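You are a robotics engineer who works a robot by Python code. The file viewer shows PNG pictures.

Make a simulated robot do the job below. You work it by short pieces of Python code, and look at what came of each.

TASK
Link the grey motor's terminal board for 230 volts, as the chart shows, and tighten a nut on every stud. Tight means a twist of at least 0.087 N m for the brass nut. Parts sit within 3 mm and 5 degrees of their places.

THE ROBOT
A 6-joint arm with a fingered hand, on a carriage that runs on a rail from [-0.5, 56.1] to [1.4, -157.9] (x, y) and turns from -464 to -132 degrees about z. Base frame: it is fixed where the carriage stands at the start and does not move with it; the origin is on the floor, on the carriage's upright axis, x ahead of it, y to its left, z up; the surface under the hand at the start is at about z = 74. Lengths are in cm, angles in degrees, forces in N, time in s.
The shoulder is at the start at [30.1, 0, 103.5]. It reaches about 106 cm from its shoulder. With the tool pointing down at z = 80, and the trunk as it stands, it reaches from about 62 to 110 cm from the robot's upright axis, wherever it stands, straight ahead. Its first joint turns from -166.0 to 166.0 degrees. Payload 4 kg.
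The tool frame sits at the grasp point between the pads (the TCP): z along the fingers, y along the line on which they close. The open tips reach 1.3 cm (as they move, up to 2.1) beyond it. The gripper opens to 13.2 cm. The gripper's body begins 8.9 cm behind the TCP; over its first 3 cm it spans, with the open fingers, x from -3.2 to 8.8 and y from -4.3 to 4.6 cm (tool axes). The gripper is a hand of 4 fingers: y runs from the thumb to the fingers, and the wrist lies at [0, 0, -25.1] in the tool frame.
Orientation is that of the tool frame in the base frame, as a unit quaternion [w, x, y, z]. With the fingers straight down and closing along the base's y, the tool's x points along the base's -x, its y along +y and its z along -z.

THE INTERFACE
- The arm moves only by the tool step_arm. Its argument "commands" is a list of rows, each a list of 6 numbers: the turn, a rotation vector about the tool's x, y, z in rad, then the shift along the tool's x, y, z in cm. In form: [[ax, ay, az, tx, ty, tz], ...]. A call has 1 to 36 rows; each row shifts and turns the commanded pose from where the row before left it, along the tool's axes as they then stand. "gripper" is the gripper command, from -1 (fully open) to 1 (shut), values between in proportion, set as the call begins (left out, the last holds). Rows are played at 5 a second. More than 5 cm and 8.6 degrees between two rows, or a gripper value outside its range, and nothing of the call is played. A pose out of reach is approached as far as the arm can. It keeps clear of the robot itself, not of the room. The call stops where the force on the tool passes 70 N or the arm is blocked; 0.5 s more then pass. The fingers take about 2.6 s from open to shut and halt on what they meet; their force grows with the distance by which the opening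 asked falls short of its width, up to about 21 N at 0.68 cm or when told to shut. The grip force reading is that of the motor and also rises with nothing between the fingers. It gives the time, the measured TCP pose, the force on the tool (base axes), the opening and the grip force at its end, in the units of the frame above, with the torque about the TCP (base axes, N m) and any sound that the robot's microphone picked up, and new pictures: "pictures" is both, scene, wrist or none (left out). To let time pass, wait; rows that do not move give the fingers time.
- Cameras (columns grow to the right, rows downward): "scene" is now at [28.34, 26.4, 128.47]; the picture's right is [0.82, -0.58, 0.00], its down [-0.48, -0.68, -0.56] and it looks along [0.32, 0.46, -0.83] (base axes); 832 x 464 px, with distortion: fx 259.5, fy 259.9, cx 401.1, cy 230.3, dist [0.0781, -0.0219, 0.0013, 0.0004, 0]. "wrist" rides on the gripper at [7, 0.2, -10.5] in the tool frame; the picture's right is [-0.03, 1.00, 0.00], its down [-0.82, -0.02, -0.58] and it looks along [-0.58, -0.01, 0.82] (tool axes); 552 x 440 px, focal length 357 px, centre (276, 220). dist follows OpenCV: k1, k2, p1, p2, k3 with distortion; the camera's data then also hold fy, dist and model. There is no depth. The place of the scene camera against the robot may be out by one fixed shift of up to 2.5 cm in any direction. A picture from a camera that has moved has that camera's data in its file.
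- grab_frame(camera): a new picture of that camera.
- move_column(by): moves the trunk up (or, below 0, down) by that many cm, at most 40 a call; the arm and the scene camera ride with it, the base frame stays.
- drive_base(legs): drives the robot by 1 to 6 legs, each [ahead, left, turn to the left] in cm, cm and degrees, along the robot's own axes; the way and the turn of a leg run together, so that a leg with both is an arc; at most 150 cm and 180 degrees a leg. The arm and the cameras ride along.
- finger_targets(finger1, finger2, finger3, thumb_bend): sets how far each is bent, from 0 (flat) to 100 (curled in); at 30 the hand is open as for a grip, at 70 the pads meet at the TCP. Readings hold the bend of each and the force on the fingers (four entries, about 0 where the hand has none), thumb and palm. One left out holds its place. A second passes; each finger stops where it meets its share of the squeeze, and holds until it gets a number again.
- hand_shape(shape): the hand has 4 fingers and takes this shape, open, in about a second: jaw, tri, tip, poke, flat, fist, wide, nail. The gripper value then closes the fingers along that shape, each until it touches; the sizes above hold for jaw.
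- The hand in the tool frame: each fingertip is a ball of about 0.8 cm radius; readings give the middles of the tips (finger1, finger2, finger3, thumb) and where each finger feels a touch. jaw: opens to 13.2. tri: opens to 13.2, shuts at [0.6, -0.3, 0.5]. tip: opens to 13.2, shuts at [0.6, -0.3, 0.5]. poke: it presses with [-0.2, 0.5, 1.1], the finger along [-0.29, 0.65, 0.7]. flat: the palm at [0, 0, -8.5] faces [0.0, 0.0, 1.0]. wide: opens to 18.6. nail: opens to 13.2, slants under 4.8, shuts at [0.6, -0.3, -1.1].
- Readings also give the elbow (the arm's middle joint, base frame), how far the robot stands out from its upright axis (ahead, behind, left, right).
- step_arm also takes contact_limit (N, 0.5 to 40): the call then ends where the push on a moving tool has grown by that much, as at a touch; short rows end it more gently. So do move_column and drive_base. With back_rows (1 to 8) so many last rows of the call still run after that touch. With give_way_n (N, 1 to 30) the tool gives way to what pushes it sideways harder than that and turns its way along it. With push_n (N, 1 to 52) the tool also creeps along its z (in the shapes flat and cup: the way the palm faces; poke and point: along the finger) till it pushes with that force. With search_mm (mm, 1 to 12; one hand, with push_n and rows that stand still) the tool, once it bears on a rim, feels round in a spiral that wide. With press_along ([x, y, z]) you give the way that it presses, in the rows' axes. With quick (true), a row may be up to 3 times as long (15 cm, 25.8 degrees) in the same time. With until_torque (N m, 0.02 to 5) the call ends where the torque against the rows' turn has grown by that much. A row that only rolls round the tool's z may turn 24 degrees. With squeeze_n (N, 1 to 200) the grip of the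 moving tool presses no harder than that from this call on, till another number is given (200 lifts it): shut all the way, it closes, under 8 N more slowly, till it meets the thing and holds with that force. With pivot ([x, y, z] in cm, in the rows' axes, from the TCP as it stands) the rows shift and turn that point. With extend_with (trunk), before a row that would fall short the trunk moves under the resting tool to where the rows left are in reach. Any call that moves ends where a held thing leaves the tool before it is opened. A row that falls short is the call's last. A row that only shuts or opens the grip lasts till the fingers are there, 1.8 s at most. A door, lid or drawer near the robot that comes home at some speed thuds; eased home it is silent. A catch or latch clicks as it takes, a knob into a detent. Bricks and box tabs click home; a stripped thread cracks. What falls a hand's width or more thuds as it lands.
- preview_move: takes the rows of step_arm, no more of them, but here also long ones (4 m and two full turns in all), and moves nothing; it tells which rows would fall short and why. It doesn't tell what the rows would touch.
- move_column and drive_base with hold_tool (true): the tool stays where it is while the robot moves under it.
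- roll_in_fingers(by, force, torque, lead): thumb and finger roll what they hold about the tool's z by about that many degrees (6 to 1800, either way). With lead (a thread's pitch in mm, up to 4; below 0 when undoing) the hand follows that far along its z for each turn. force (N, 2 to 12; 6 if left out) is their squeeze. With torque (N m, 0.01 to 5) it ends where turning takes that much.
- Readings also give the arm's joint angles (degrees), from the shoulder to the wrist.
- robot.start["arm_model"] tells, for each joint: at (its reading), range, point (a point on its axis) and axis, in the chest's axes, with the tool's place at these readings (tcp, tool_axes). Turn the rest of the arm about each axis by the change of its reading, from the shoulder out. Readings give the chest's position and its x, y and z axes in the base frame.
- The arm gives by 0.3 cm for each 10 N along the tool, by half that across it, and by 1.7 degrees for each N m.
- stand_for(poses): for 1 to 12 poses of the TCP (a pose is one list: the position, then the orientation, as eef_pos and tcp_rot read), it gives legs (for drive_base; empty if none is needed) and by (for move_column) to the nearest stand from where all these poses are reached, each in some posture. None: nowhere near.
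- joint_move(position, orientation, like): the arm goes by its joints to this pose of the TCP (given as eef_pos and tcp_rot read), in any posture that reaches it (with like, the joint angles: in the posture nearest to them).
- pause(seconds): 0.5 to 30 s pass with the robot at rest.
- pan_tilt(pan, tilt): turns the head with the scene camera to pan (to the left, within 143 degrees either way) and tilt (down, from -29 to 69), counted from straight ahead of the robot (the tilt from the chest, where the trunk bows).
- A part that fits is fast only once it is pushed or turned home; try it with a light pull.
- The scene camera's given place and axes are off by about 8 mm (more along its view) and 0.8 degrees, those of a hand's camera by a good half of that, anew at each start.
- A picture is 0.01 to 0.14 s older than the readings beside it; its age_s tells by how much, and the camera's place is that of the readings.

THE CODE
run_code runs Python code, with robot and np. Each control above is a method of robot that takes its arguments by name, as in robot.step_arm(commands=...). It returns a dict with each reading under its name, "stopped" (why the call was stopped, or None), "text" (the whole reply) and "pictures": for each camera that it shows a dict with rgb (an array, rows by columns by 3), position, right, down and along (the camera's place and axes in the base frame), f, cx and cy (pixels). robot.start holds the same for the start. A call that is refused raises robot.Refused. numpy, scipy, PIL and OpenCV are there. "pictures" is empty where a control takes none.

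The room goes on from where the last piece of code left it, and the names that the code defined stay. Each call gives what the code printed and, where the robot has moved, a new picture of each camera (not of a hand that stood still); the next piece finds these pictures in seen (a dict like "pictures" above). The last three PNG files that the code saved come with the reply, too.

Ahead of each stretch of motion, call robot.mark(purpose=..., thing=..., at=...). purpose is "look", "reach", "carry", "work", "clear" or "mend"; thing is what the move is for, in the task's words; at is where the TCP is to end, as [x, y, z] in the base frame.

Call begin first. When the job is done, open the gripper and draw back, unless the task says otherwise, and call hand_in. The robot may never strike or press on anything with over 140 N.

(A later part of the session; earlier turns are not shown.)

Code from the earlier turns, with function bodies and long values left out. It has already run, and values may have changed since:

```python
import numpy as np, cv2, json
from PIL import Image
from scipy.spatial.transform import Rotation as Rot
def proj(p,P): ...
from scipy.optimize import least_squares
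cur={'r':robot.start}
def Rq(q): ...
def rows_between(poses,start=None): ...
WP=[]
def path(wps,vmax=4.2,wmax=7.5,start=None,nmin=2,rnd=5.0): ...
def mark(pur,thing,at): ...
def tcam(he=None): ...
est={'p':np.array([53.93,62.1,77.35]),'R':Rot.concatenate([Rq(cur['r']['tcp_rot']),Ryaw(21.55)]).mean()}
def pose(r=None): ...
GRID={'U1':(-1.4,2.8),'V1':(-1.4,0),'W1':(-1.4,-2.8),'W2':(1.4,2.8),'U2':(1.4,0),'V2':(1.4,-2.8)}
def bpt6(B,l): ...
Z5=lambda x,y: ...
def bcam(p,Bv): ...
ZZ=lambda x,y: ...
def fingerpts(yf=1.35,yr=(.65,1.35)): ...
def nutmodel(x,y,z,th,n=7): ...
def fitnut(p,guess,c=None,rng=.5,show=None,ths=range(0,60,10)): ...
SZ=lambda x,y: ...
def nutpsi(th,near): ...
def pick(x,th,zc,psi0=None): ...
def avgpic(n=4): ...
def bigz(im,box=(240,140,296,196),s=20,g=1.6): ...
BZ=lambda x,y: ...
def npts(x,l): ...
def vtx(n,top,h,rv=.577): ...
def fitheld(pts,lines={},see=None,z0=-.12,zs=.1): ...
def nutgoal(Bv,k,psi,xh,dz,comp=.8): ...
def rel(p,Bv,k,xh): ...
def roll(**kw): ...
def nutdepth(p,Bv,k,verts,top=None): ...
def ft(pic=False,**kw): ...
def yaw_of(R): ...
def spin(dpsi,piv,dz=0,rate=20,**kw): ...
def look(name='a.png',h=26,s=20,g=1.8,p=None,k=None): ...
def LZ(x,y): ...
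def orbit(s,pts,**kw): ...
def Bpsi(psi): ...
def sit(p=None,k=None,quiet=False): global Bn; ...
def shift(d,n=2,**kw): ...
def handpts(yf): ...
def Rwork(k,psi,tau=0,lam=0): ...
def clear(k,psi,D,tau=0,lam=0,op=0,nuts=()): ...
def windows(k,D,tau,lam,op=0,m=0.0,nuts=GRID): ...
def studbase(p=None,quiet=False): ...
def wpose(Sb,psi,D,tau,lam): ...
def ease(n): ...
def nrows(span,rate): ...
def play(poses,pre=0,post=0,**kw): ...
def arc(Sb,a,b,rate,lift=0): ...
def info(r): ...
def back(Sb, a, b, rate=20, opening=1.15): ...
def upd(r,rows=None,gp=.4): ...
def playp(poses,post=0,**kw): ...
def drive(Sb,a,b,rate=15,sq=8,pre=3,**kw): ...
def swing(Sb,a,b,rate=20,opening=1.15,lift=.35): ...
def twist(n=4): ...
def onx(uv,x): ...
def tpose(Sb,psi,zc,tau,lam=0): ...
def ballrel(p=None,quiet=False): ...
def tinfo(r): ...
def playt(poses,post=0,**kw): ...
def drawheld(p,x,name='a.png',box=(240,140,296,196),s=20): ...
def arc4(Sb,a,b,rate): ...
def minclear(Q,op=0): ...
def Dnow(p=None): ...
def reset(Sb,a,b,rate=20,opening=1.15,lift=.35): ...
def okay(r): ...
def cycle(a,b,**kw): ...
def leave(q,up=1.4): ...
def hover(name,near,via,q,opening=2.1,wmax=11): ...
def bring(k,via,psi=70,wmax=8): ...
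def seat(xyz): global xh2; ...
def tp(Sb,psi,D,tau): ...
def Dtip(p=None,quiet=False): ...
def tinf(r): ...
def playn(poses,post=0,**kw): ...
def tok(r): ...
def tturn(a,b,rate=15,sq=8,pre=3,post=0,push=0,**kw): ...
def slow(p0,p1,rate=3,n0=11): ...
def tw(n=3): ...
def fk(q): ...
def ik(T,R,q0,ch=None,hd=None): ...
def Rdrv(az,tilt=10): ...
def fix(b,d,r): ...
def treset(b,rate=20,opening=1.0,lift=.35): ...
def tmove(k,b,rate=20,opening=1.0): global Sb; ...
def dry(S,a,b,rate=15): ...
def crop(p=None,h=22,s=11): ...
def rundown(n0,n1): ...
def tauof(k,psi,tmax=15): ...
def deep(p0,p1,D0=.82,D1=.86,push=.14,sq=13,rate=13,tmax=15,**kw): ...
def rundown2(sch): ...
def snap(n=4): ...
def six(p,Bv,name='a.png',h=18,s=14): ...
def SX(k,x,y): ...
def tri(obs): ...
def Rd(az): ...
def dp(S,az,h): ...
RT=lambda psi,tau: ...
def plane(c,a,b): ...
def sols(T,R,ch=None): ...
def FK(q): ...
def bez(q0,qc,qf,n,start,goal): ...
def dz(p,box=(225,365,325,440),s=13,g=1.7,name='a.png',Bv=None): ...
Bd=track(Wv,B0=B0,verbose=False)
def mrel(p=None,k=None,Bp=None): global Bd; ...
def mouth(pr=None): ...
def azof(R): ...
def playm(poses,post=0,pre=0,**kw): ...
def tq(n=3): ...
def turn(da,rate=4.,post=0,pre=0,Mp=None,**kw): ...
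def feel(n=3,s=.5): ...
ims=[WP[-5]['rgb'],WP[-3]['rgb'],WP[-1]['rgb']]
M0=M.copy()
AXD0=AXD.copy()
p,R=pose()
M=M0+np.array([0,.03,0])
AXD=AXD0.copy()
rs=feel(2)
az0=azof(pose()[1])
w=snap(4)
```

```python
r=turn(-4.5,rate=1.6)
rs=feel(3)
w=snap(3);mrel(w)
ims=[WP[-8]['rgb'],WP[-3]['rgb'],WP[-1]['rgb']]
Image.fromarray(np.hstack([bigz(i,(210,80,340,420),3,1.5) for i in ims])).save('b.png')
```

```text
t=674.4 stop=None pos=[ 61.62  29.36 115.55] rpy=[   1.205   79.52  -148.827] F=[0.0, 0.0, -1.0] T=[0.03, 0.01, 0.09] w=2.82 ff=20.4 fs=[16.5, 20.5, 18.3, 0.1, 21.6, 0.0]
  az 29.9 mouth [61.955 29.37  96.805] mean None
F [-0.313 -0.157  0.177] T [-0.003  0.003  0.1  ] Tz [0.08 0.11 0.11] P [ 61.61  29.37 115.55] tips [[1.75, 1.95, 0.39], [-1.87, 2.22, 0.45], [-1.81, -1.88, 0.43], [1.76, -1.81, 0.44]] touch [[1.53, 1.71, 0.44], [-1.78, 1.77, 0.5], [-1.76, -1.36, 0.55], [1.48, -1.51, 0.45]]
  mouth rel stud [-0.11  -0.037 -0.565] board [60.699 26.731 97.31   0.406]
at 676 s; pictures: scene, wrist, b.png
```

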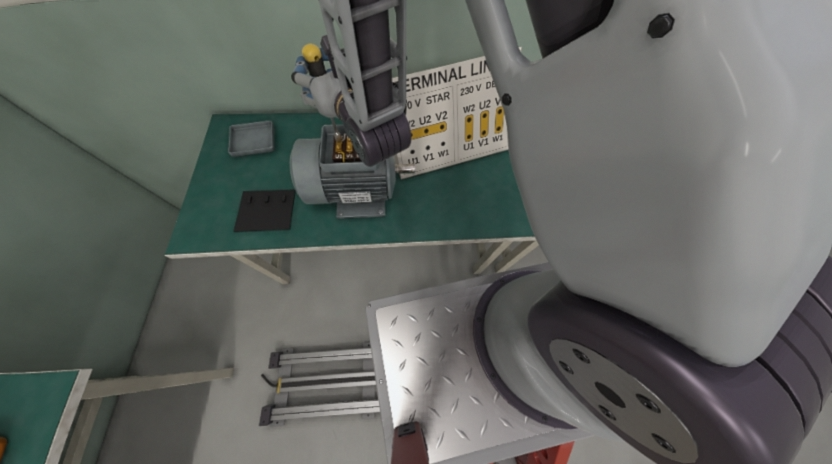

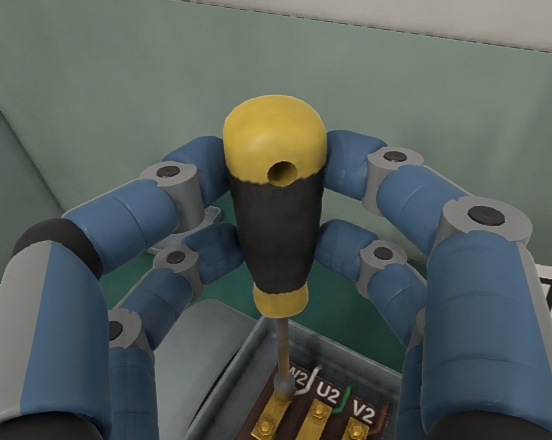

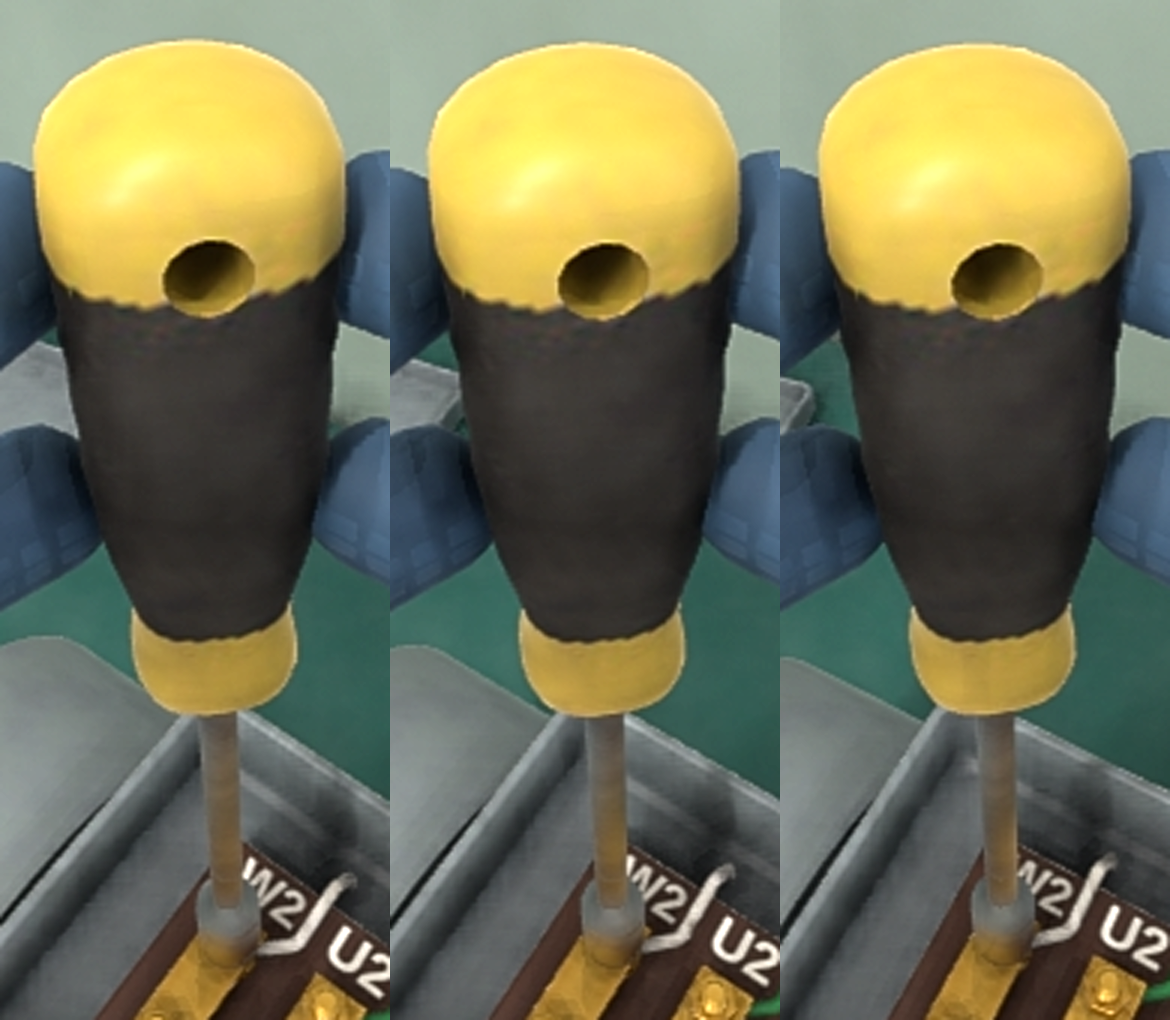

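```python
r=turn(-6,rate=2.)
rs=feel(3)
w=snap(3);mrel(w)
def hole(w):
    im=w['rgb'][150:200,255:305].astype(float);g=im[...,0]
    m=((g<120)&(im[...,0]-im[...,2]>12)).astype(np.uint8);m=cv2.morphologyEx(m,cv2.MORPH_OPEN,np.ones((3,3)))
    n,l,st,c=cv2.connectedComponentsWithStats(m);k=1+np.argmax(st[1:,4]);return c[k]+[255,150],st[k,4]
for i in (-11,-9,-7,-5,-3,-1):print(hole(WP[i]))
```

```text
t=677.2 stop=None pos=[ 61.64  29.39 115.56] rpy=[   1.225   79.592 -155.102] F=[-0.5, -0.1, -0.1] T=[0.02, 0.03, 0.14] w=2.78 ff=21.1 fs=[16.7, 19.6, 18.6, 0.1, 20.2, 0.1]
  az 23.7 mouth [61.996 29.372 96.816] mean None
F [-0.377  0.07   0.237] T [0.017 0.067 0.133] Tz [0.15 0.14 0.11] P [ 61.65  29.39 115.56] tips [[1.75, 1.95, 0.39], [-1.87, 2.22, 0.45], [-1.81, -1.88, 0.43], [1.76, -1.81, 0.44]] touch [[1.48, 1.65, 0.43], [-1.78, 1.66, 0.52], [-1.78, -1.39, 0.58], [1.52, -1.5, 0.52]]
  mouth rel stud [-0.034 -0.031 -0.569] board [60.633 26.719 97.314  0.622] 
(array([278.456, 172.176]), np.int32(608))
(array([279.018, 172.025]), np.int32(610))
(array([279.211, 171.945]), np.int32(602))
(array([280.104, 173.219]), np.int32(603))
(array([281.276, 173.404]), np.int32(606))
(array([282.037, 173.575]), np.int32(628))
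at 679 s; pictures: scene, wrist
```

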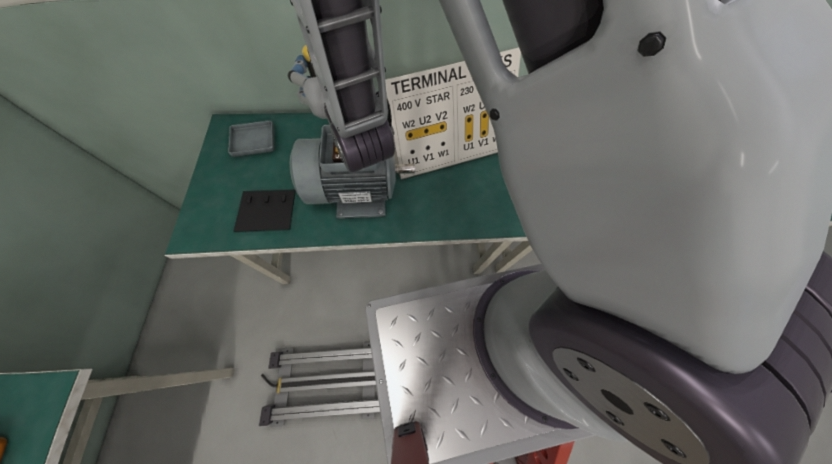

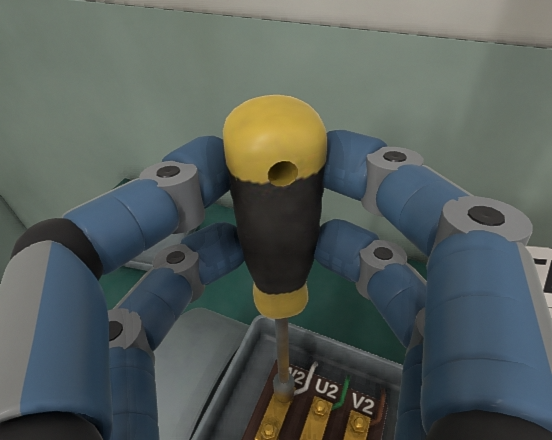

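```python
camt=np.array([7,.2,-10.5]);ray=(M-camt)/np.linalg.norm(M-camt);M=M+ray*.28/(ray@AXD);print(M)
TQ={'W2':.135}
def rest(rs):
    est['p']=np.mean([r['eef_pos'] for r in rs],0);est['R']=Rot.concatenate([Rq(r['tcp_rot']) for r in rs]).mean()
def hop(k,az,h=.5,unw=3):
    p,R=pose();m=mouth();d=mrel(WP[-1]);S=bpt6(Bd,GRID[k])[0];S0=bpt6(Bd,GRID[cur['stud']])[0];a0=azof(R)
    R1=Rot.from_euler('z',unw,degrees=True)*R;P=lambda m_,R_:(m_-R_.apply(M),R_)
    up=S0[2]+.75-m[2]
    first=[P(m+[0,0,.05],R1),P(m+[0,0,.45],R1),P(m+[0,0,up*.65],R1),P(m+[0,0,up],R1)]
    goal=dp(S,az,h);mid=dp(S*.75+S0*.25,az*.75+(a0+unw)*.25,.95)
    ps=first+path([mid,goal],vmax=1.2,wmax=7.,start=first[-1],rnd=1.)
    t=robot.preview_move(commands=rows_between(ps))['text'];assert 'every row' in t,t
    mark('work',f'nut driver over to the nut on {k}',goal[0])
    r=play(ps,post=1);cur['stud']=k
    w=snap(4);d=mrel(w);dz(w,Bv=Bd);print('hole',hole(w),'az',azof(pose()[1]));return d
rest(rs);WP[-1]['tp']=pose()
d=hop('U1',63)
```

```text
[-18.637   0.086   3.844]
  mouth rel stud [ 0.054  0.004 -0.833] board [60.656 26.599 97.367  0.323] 
t=681.9 stop=None pos=[ 58.78  29.1  116.76] rpy=[   2.28    79.469 -114.9  ] F=[0.1, -0.1, -1.3] T=[-0.04, 0.01, 0.0] w=2.79 ff=21.6 fs=[16.4, 19.7, 19.0, 0.0, 17.5, 0.1]
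  mouth rel stud [-0.1   -0.005  0.427] board [60.715 26.604 97.39   0.434] 
hole (array([284.596, 173.058]), np.int32(953)) az 62.93852812182135
at 682 s; pictures: scene, wrist, a.png
```

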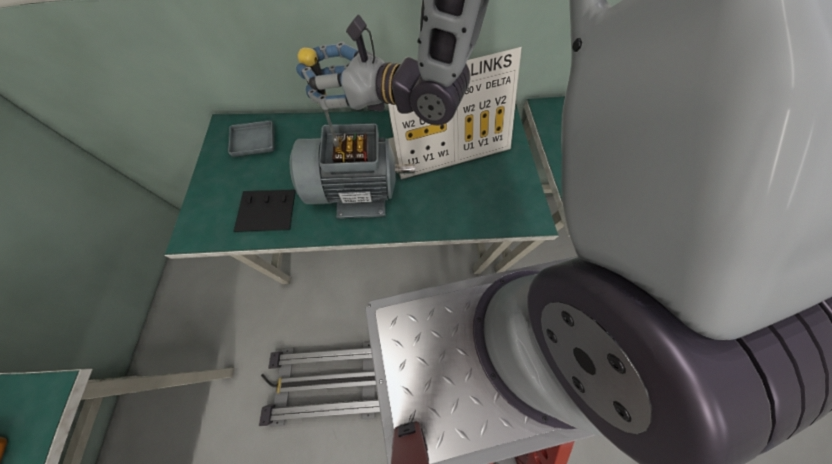

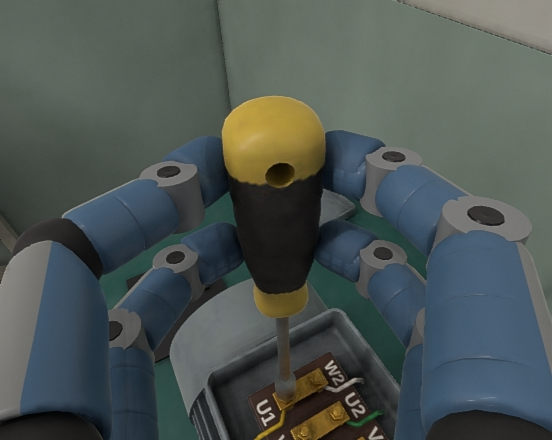

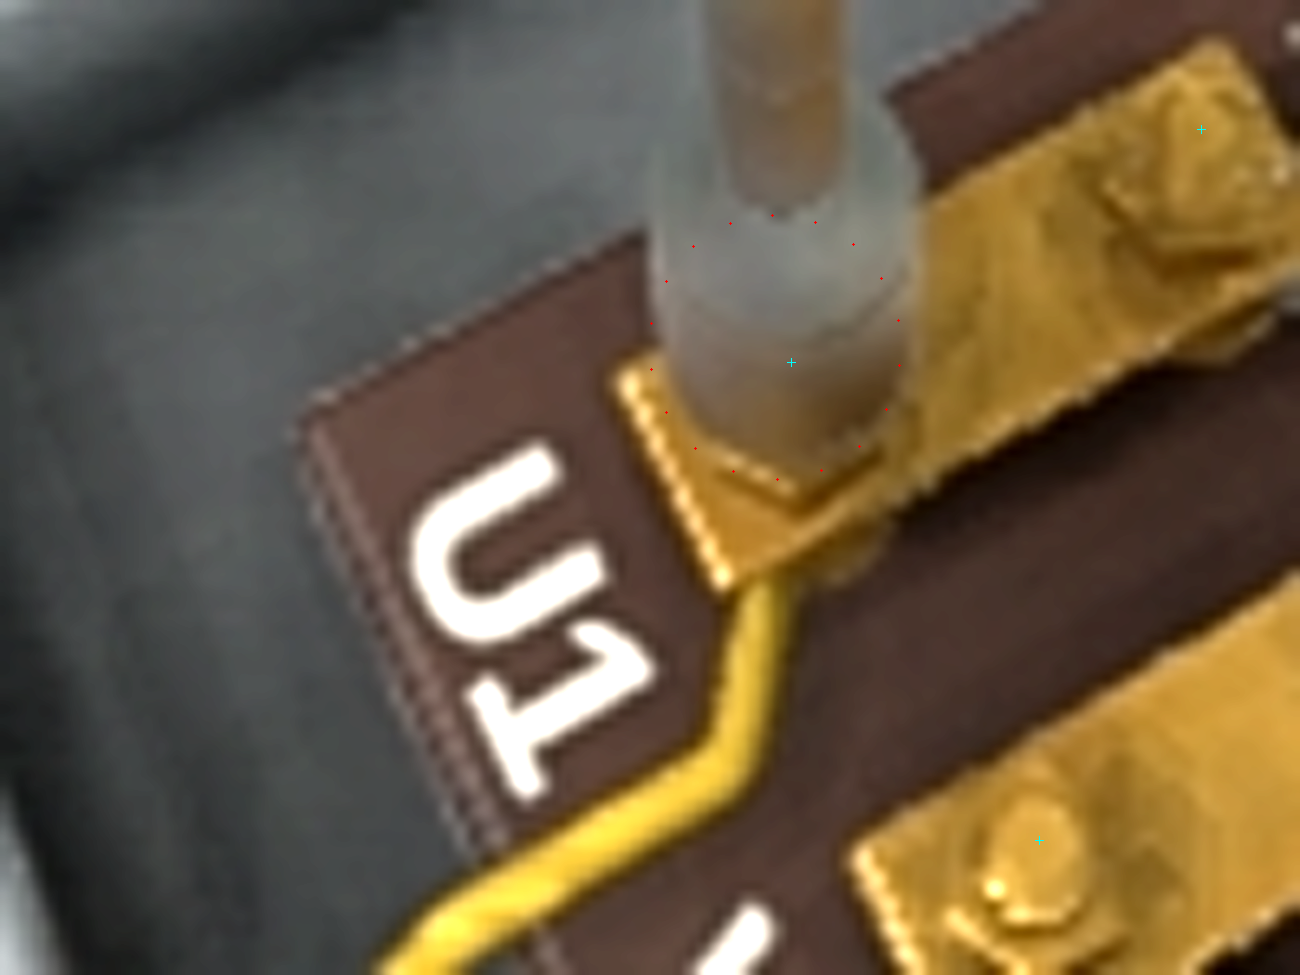

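```python
def lower(dxy,daz,depth,lim=2.5):
    p,R=pose();m=mouth();ps=[];ds=[.3,.55,.75,.92,1.07,1.2,1.32,1.44,1.56,1.68,1.8,1.92];ds=[d for d in ds if d<depth-.05]+[depth]
    for i,d in enumerate(ds):
        u=min(1,(i+1)/2);Rn=Rot.from_euler('z',daz*u,degrees=True)*R;ps.append((m+np.r_[np.array(dxy)*u,-d]-Rn.apply(M),Rn))
    mark('work',f"nut driver onto the nut on {cur['stud']}",ps[-1][0])
    r=play(ps,contact_limit=lim);w=snap(4);d=mrel(w);dz(w,Bv=Bd);print('az',azof(pose()[1]));return r
M=M+np.array([0,.07,.08])
r=lower((.045,-.02),-3.5,1.45)
```

```text
t=683.6 stop=stopped in row 6: the force on the tool changed by as much as was asked; the commanded pose now lies on the row's line, as far along as the tool got pos=[ 59.02  29.12 116.11] rpy=[   1.918   79.507 -118.471] F=[-0.3, -0.5, 0.0] T=[0.01, 0.04, 0.01] w=2.79 ff=20.8 fs=[17.2, 19.8, 19.2, 0.1, 17.7, 0.1]
  mouth rel stud [ 0.148  0.058 -0.327] board [60.77  26.54  97.402  0.561] 
az 59.57827403785273
at 684 s; pictures: scene, wrist, a.png
```

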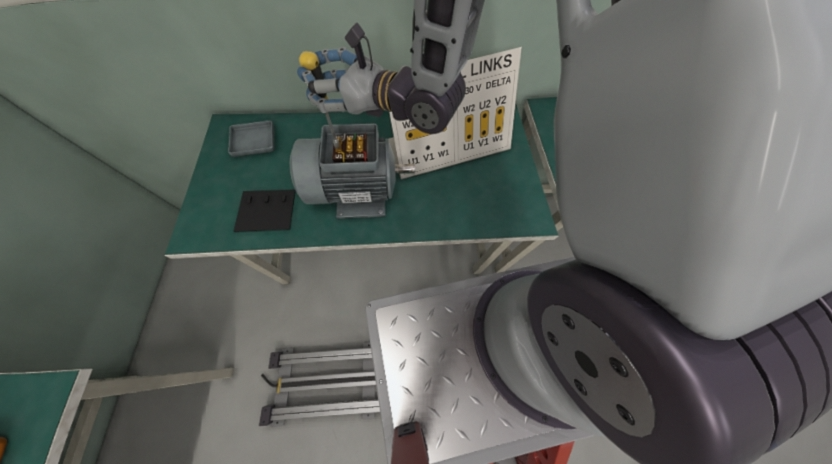

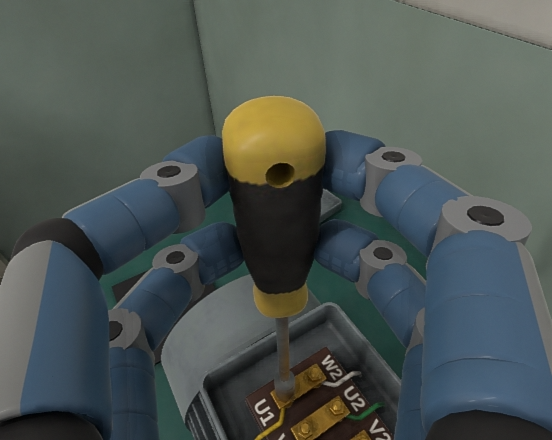

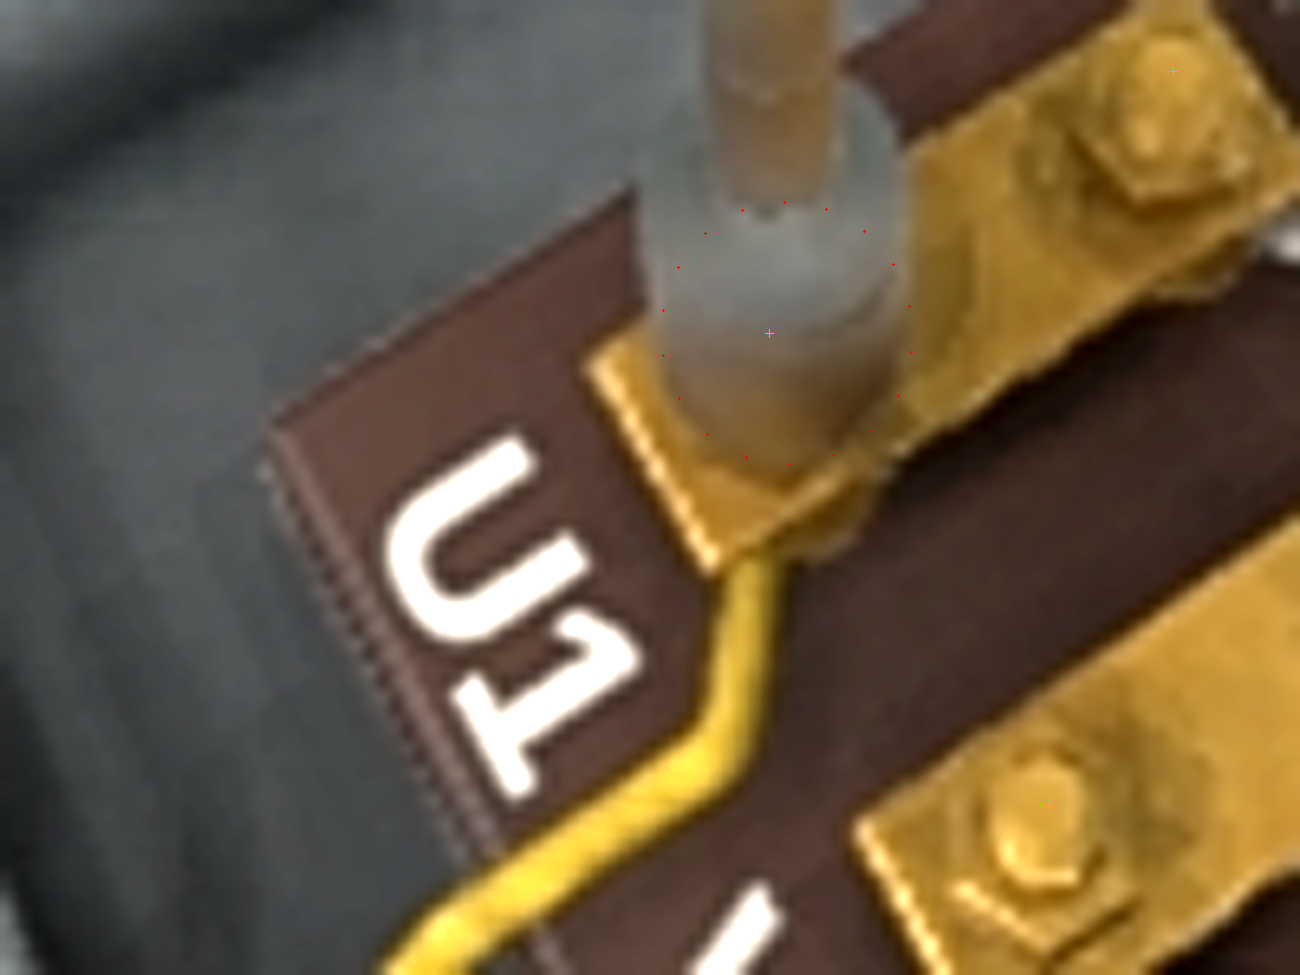

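```python
m=mouth();mark('work','tighten the nut on U1 with the nut driver',pose()[0]+[0,0,-.5])
r=turn(-70,rate=3,pre=3,push_n=3.5,press_along=[float(a) for a in AXD],until_torque=.13)
w=snap(4);mrel(w);dz(w,Bv=Bd)
```

```text
t=691.7 stop=None pos=[ 59.02  29.74 116.08] rpy=[  3.054  79.441 172.54 ] F=[0.3, 0.3, 1.4] T=[-0.04, 0.05, 0.02] w=2.55 ff=20.8 fs=[21.2, 20.1, 19.7, 0.0, 24.7, 0.0]
  az -10.6 mouth [59.398 29.323 97.042] mean None
  mouth rel stud [ 0.079  0.035 -0.28 ] board [60.738 26.497 97.323  0.396]
at 692 s; pictures: scene, wrist, a.png
```

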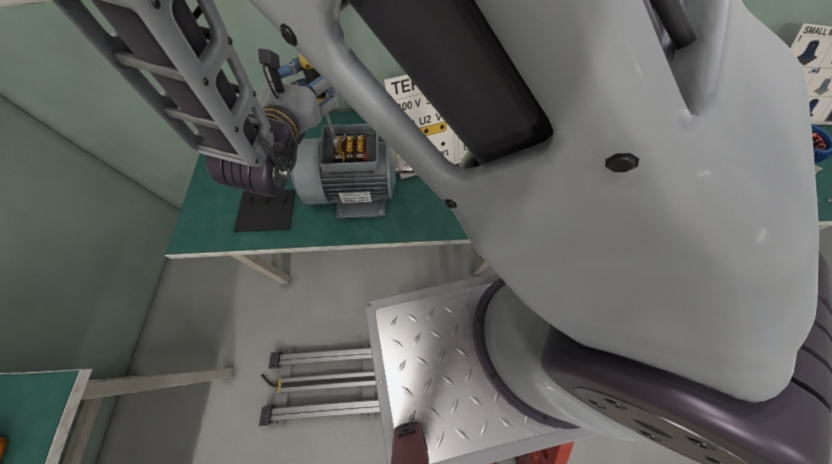

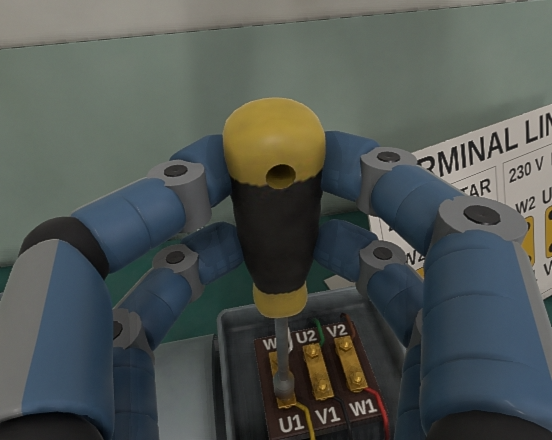

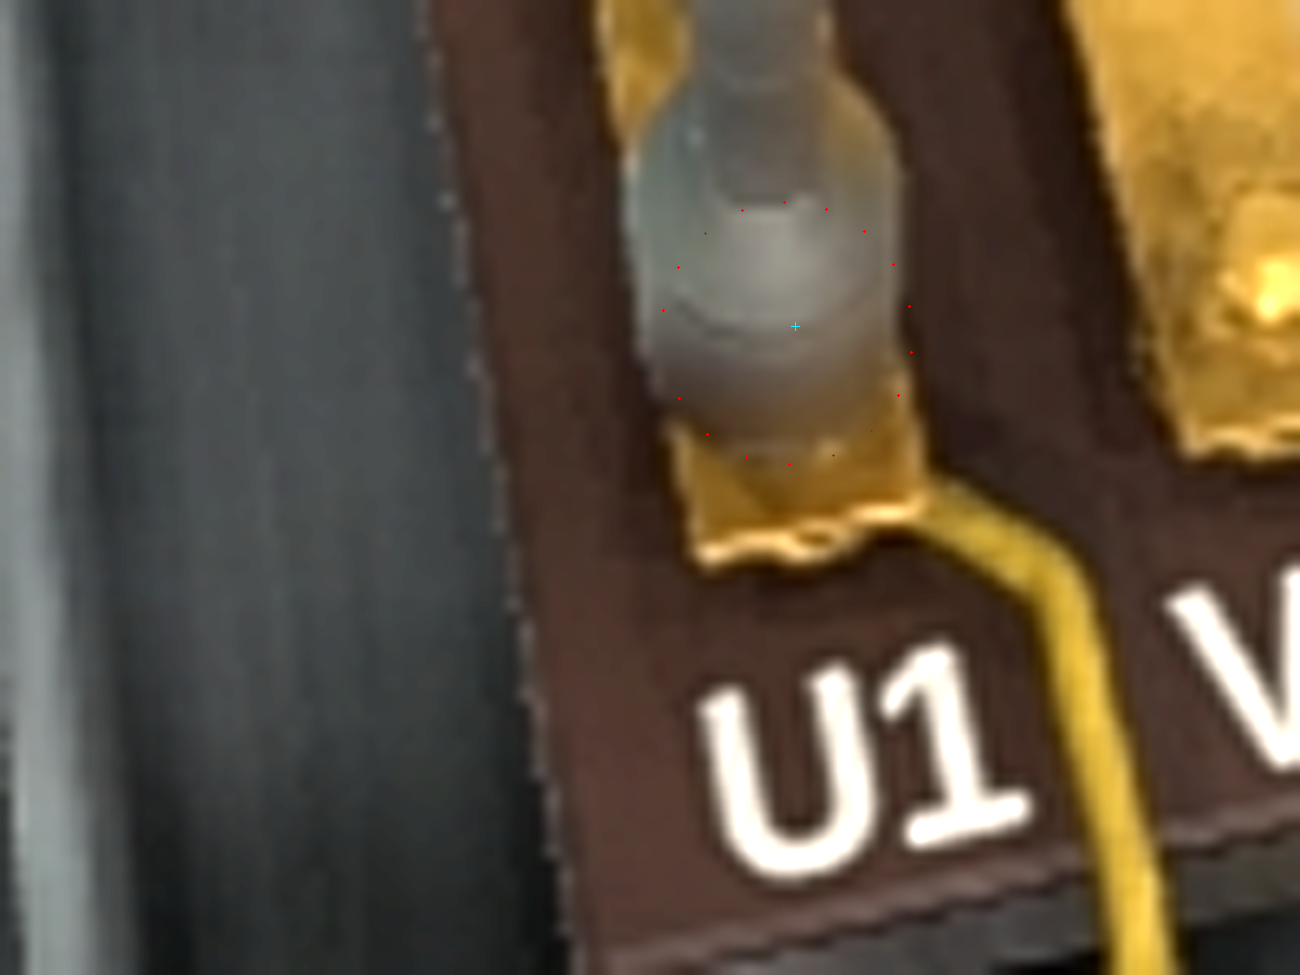

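```python
rs=feel(2);print(rs[-1]['bend'],rs[-1]['finger forces'],rs[-1]['joint angles'])
ims=[WP[-17]['rgb'],WP[-5]['rgb'],WP[-1]['rgb']]
Image.fromarray(np.hstack([bigz(i,(140,80,420,420),2,1.5) for i in ims])).save('b.png')
print([ (i,round(azof(WP[i]['tp'][1]),1),WP[i]['tp'][0].round(2)) for i in range(-20,0)])
```

```text
F [-0.69 -0.13  0.67] T [-0.005  0.025  0.015] Tz [0.02 0.01] P [ 59.03  29.73 116.08] tips [[1.77, 1.84, 0.25], [-1.87, 2.22, 0.45], [-1.76, -1.91, 0.54], [1.92, -1.52, 0.28]] touch [[1.58, 1.56, 0.42], [-1.78, 1.73, 0.48], [-1.79, -1.35, 0.45], [1.74, -1.4, 0.35]]
[65.0, 62.0, 64.0, 63.0] [21.0, 20.0, 19.6, 0.0, 24.5, 0.0] [-48.0, 46.0, 0.0, 123.1, 70.8, -75.6, 79.0]
[(-20, 74.9, array([ 61.87,  29.07, 116.73])), (-19, 74.6, array([ 61.92,  28.96, 115.74])), (-18, 74.6, array([ 61.92,  28.96, 115.74])), (-17, 38.2, array([ 61.61,  29.51, 115.59])), (-16, 38.2, array([ 61.61,  29.51, 115.59])), (-15, 38.2, array([ 61.7 ,  29.37, 115.48])), (-14, 38.2, array([ 61.7 ,  29.37, 115.48])), (-13, 38.2, array([ 61.7 ,  29.37, 115.48])), (-12, 34.4, array([ 61.58,  29.51, 115.49])), (-11, 34.4, array([ 61.58,  29.51, 115.49])), (-10, 29.9, array([ 61.58,  29.54, 115.49])), (-9, 29.9, array([ 61.58,  29.54, 115.49])), (-8, 23.9, array([ 61.59,  29.58, 115.49])), (-7, 23.7, array([ 61.65,  29.39, 115.56])), (-6, 62.9, array([ 58.87,  29.07, 116.84])), (-5, 62.9, array([ 58.87,  29.07, 116.84])), (-4, 59.6, array([ 59.02,  29.12, 116.11])), (-3, 59.6, array([ 59.02,  29.12, 116.11])), (-2, -10.6, array([ 59.02,  29.74, 116.08])), (-1, -10.6, array([ 59.02,  29.74, 116.08]))]
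at 693 s; pictures: scene, wrist, b.png
```

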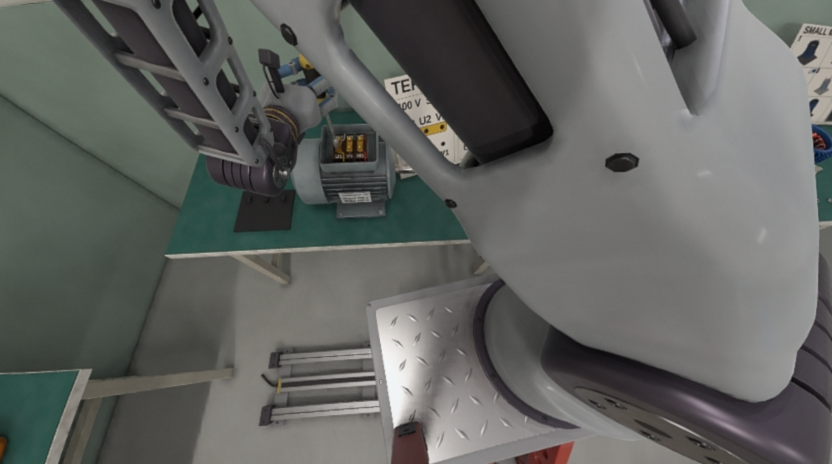

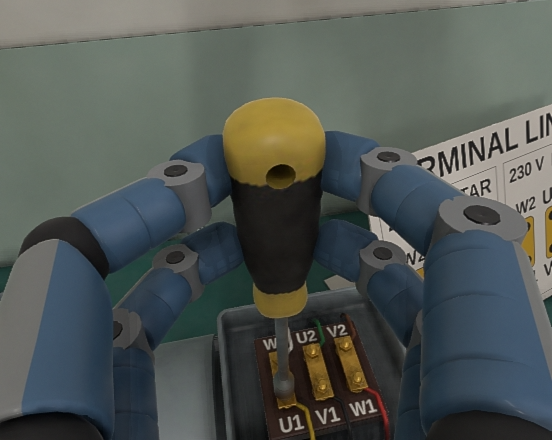

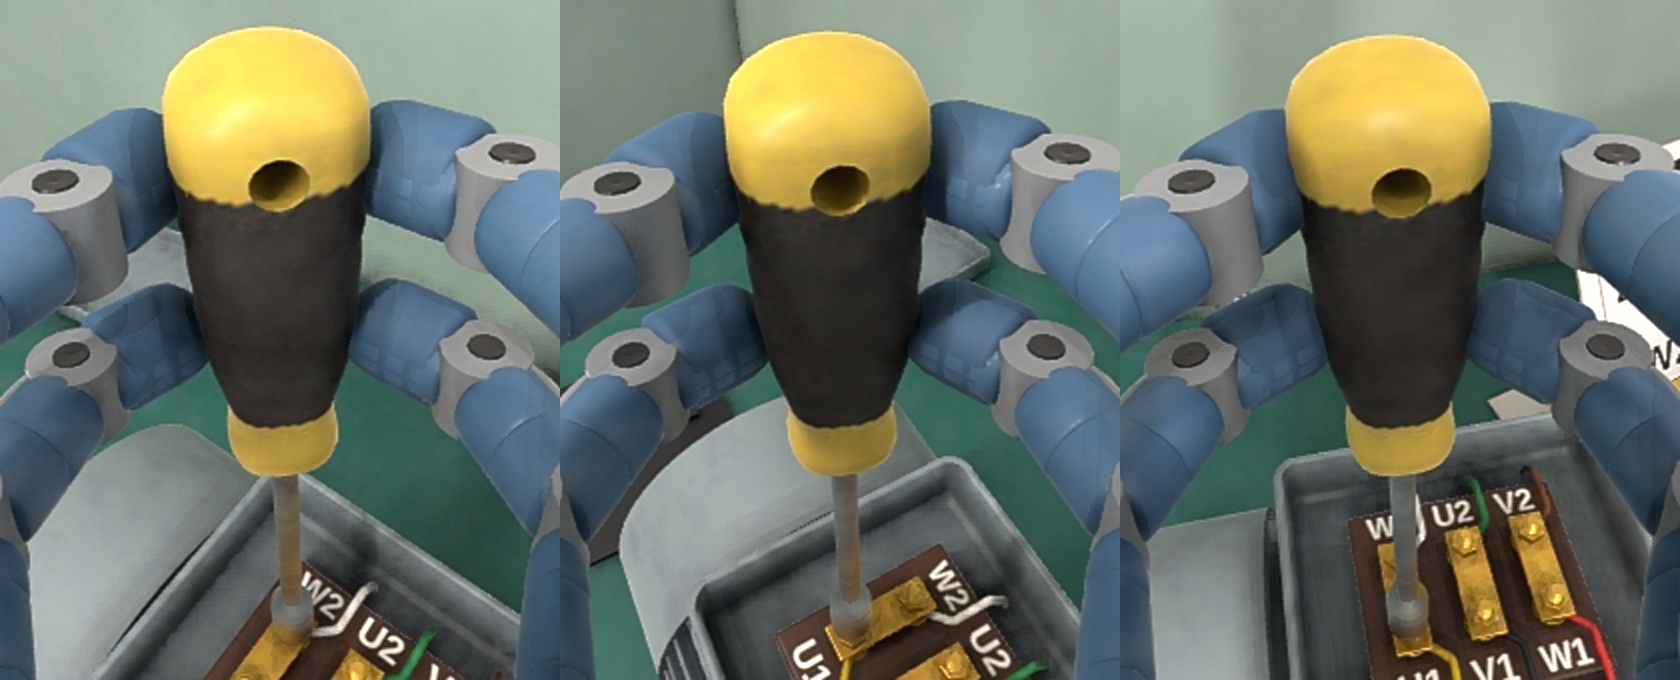

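```python
def nudge(right=0,fwd=0,up=0,daz=0,n=3,post=1,**kw):
    p,R=pose();m=mouth();a=np.radians(azof(R));d=right*np.array([np.sin(a),-np.cos(a),0])+fwd*np.array([np.cos(a),np.sin(a),0]);ps=[]
    for i in range(n):
        u=(i+1)/n;Rn=Rot.from_euler('z',daz*u,degrees=True)*R;ps.append((m+d*u+[0,0,up*(min(1,2*u) if up>0 else u)]-Rn.apply(M),Rn))
    r=play(ps,post=post,**kw);w=snap(5);mrel(w);dz(w,Bv=Bd);print('az',azof(pose()[1]));return r
M=M+ray*.2/(ray@AXD)
mark('mend','centre the nut driver over the nut on U1',pose()[0]+[0,0,.25])
r=nudge(.08,-.1,.27,9.5)
```

```text
t=694.1 stop=None pos=[ 58.96  29.66 116.31] rpy=[   1.451   79.449 -179.688] F=[-0.1, 0.2, -1.0] T=[-0.01, -0.01, 0.0] w=2.57 ff=21.2 fs=[20.7, 19.9, 19.5, 0.0, 24.7, 0.0]
  mouth rel stud [ 0.134 -0.005 -0.22 ] board [60.691 26.511 97.319  0.543] 
az -1.086170983796105
at 694 s; pictures: scene, wrist, a.png
```

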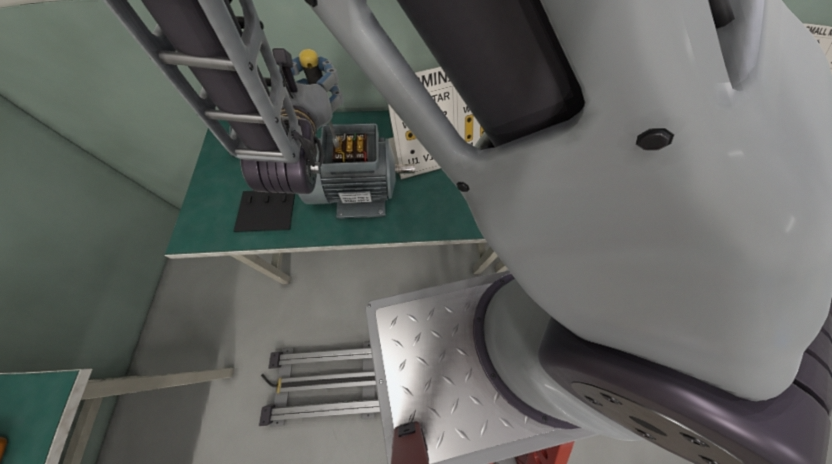

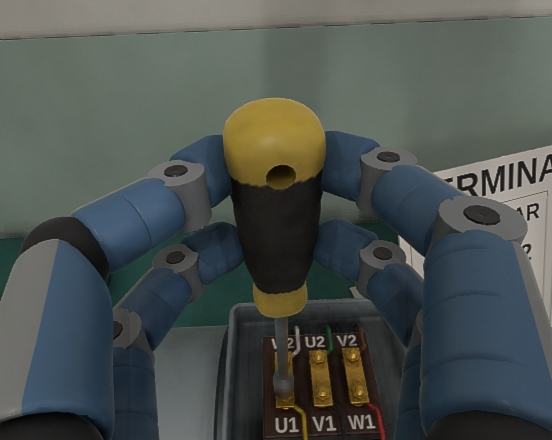

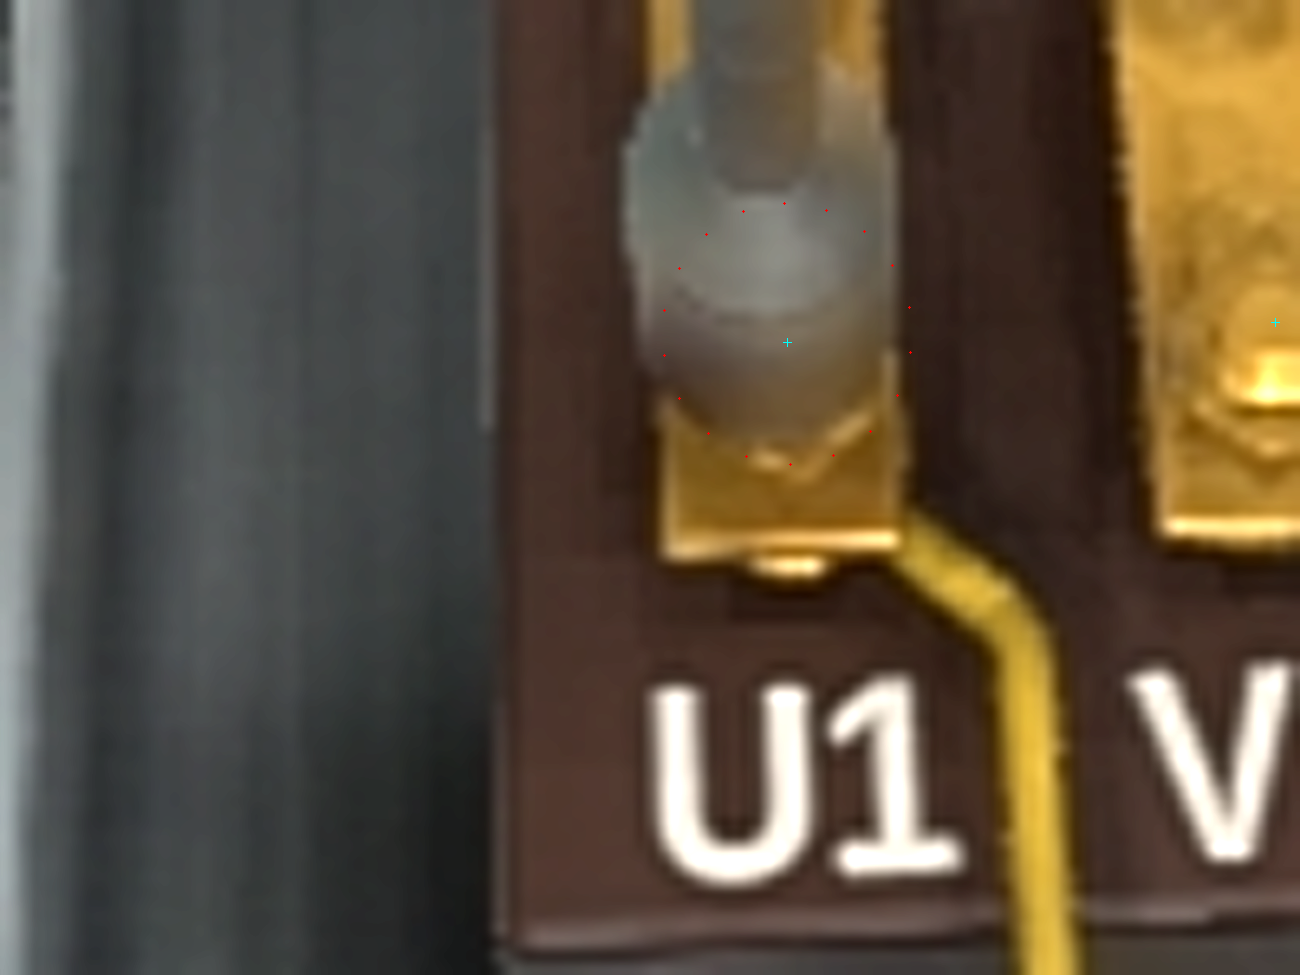

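```python
import scipy.ndimage as ndi
def edge_v(im,x,y0,y1,fn,half=3):
    g=fn(im[y0:y1,x-half:x+half+1].astype(float)).mean(1);d=np.abs(np.diff(g));k=d.argmax();lo,hi=max(k-2,0),min(k+3,len(d));return y0+.5+(d[lo:hi]*np.arange(lo,hi)).sum()/d[lo:hi].sum()
def edge_h(im,y,x0,x1,fn,half=2):
    return edge_v(im.transpose(1,0,2),y,x0,x1,fn,half)
yel=lambda a:(a[...,0]+a[...,1]-2*a[...,2])
def feats(w):
    im=w['rgb']
    top=edge_v(im,274,85,110,yel,5)
    tl=edge_h(im,128,215,235,yel);tr=edge_h(im,128,315,335,yel)
    cb=edge_v(im,266,305,325,yel,1);ct=edge_v(im,281,285,302,yel,4)
    cl=edge_h(im,298,246,262,yel);cr=edge_h(im,298,300,316,yel)
    yb=edge_v(im,250,170,195,yel,3)
    return np.array([top,tl,tr,yb,ct,cb,cl,cr])
for i in (-22,-20,-18,-15,-13,-9,-7,-5,-3,-1):
    f=feats(WP[i]);print(i,round(azof(WP[i]['tp'][1])),f.round(1),'wtop',round(f[2]-f[1],1),'ctop',round((f[2]+f[1])/2,1),'wc',round(f[7]-f[6],1),'cc',round((f[7]+f[6])/2,1))
c=tcam()
u=np.cross(AXD0,[0,1,0]);u/=np.linalg.norm(u);print(u)
for s in (0,1.6,10.5,11.5,17,20,21,22,23):
    P=M0-AXD0*s;a=proj(c,P)[0];print(s,P.round(2),a.round(1),'down',(proj(c,P+AXD0*.1)[0]-a).round(2)*10,'fwd',(proj(c,P+np.array([.179,0,.984])*.1)[0]-a).round(2)*10)
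```

```text
-22 75 [ 92.2 221.7 324.6 179.5 292.4 315.7 253.5 307.3] wtop 102.9 ctop 273.2 wc 53.9 cc 280.4
-20 75 [ 91.7 221.6 324.6 179.5 292.4 315.7 253.5 307.3] wtop 103.0 ctop 273.1 wc 53.9 cc 280.4
-18 38 [ 93.4 221.4 323.2 180.7 292.8 316.2 253.9 308.5] wtop 101.8 ctop 272.3 wc 54.6 cc 281.2
-15 38 [ 93.4 221.7 323.6 180.4 292.8 316.4 253.4 307.6] wtop 101.9 ctop 272.7 wc 54.2 cc 280.5
-13 34 [ 94.4 222.7 324.2 181.4 293.3 316.4 253.5 307.6] wtop 101.5 ctop 273.5 wc 54.1 cc 280.5
-9 24 [ 94.6 223.3 324.4 181.3 293.3 316.4 253.4 307.6] wtop 101.1 ctop 273.8 wc 54.2 cc 280.5
-7 63 [ 95.6 222.3 322.5 183.1 293.1 315.5 253.8 307.5] wtop 100.2 ctop 272.4 wc 53.7 cc 280.7
-5 60 [ 95.6 222.4 322.6 182.7 292.8 315.7 253.7 307.4] wtop 100.2 ctop 272.5 wc 53.7 cc 280.5
-3 -11 [ 97.5 223.6 322.3 184.2 293.2 316.3 253.4 306.5] wtop 98.7 ctop 272.9 wc 53.1 cc 279.9
-1 -1 [ 97.6 223.7 322.3 184.4 292.8 315.6 253.5 306.5] wtop 98.6 ctop 273.0 wc 53.1 cc 280.0
[-0.179  0.    -0.984]
0 [-18.38   0.06   3.7 ] [283.7 391. ] down [0.2 4.9] fwd [ -0.2 -14.2]
1.6 [-16.8    0.06   3.41] [283.3 382.8] down [0.2 5.4] fwd [ -0.3 -14.6]
10.5 [-8.05  0.08  1.82] [280.6 318.9] down [0.4 9.5] fwd [ -0.2 -17.1]
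11.5 [-7.06  0.08  1.64] [280.1 309. ] down [ 0.4 10.3] fwd [ -0.2 -17.4]
17 [-1.65  0.09  0.66] [277.  236.5] down [ 0.7 16.7] fwd [ -0.1 -18.5]
20 [1.3  0.1  0.12] [274.4 177.3] down [ 1.  23.1] fwd [ -0.  -18.4]
21 [ 2.28  0.1  -0.06] [273.3 152.7] down [ 1.1 26. ] fwd [  0.1 -18. ]
22 [ 3.27  0.1  -0.24] [272.1 124.8] down [ 1.3 29.6] fwd [  0.1 -17.3]
23 [ 4.25  0.11 -0.42] [270.8  92.9] down [ 1.5 33.9] fwd [  0.3 -16.3]
at 694 s; pictures: none, as the robot has not moved
```

```python
def setM(zx,zy,ext=.48):
    """socket's rim centre from its place in the zoom"""
    global M,AXD
    uv=np.array([225+zx/13-.5,365+zy/13-.5]);c=tcam()
    o=least_squares(lambda x:np.r_[proj(c,x)[0]-uv,((x-M0)@AXD0-ext)*10],M);M=o.x
    piv=M0-AXD0*12.5;AXD=(M-piv)/np.linalg.norm(M-piv);print('M',M,'AXD',AXD)
def hrel(d):
    a=np.radians(azof(pose()[1]));o=np.array([d[0]*np.sin(a)-d[1]*np.cos(a),d[0]*np.cos(a)+d[1]*np.sin(a),d[2]]);print('  right,fwd,h',o);return o
setM(763,314);o=hrel(mrel(WP[-1]))
r=nudge(-o[0]-.015,-o[1],0,0,n=2);o=hrel(mrel(WP[-1]))
```

```text
M [-18.791   0.016   4.117] AXD [-0.979 -0.005  0.205]
  mouth rel stud [ 0.23   0.132 -0.207] board [60.691 26.511 97.319  0.543] 
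  right,fwd,h [-0.136  0.227 -0.207]
t=695.2 stop=None pos=[ 58.63  29.56 116.2 ] rpy=[   1.532   79.449 -179.77 ] F=[-0.4, -0.1, -2.2] T=[-0.01, -0.02, -0.05] w=2.57 ff=21.0 fs=[20.7, 19.7, 19.6, 0.0, 24.8, 0.1]
  mouth rel stud [-0.024  0.028 -0.254] board [60.702 26.533 97.311  0.512] 
az -1.1346300979648827
  mouth rel stud [-0.024  0.028 -0.254] board [60.702 26.533 97.311  0.512] 
  right,fwd,h [-0.027 -0.025 -0.254]
at 695 s; pictures: scene, wrist, a.png
```

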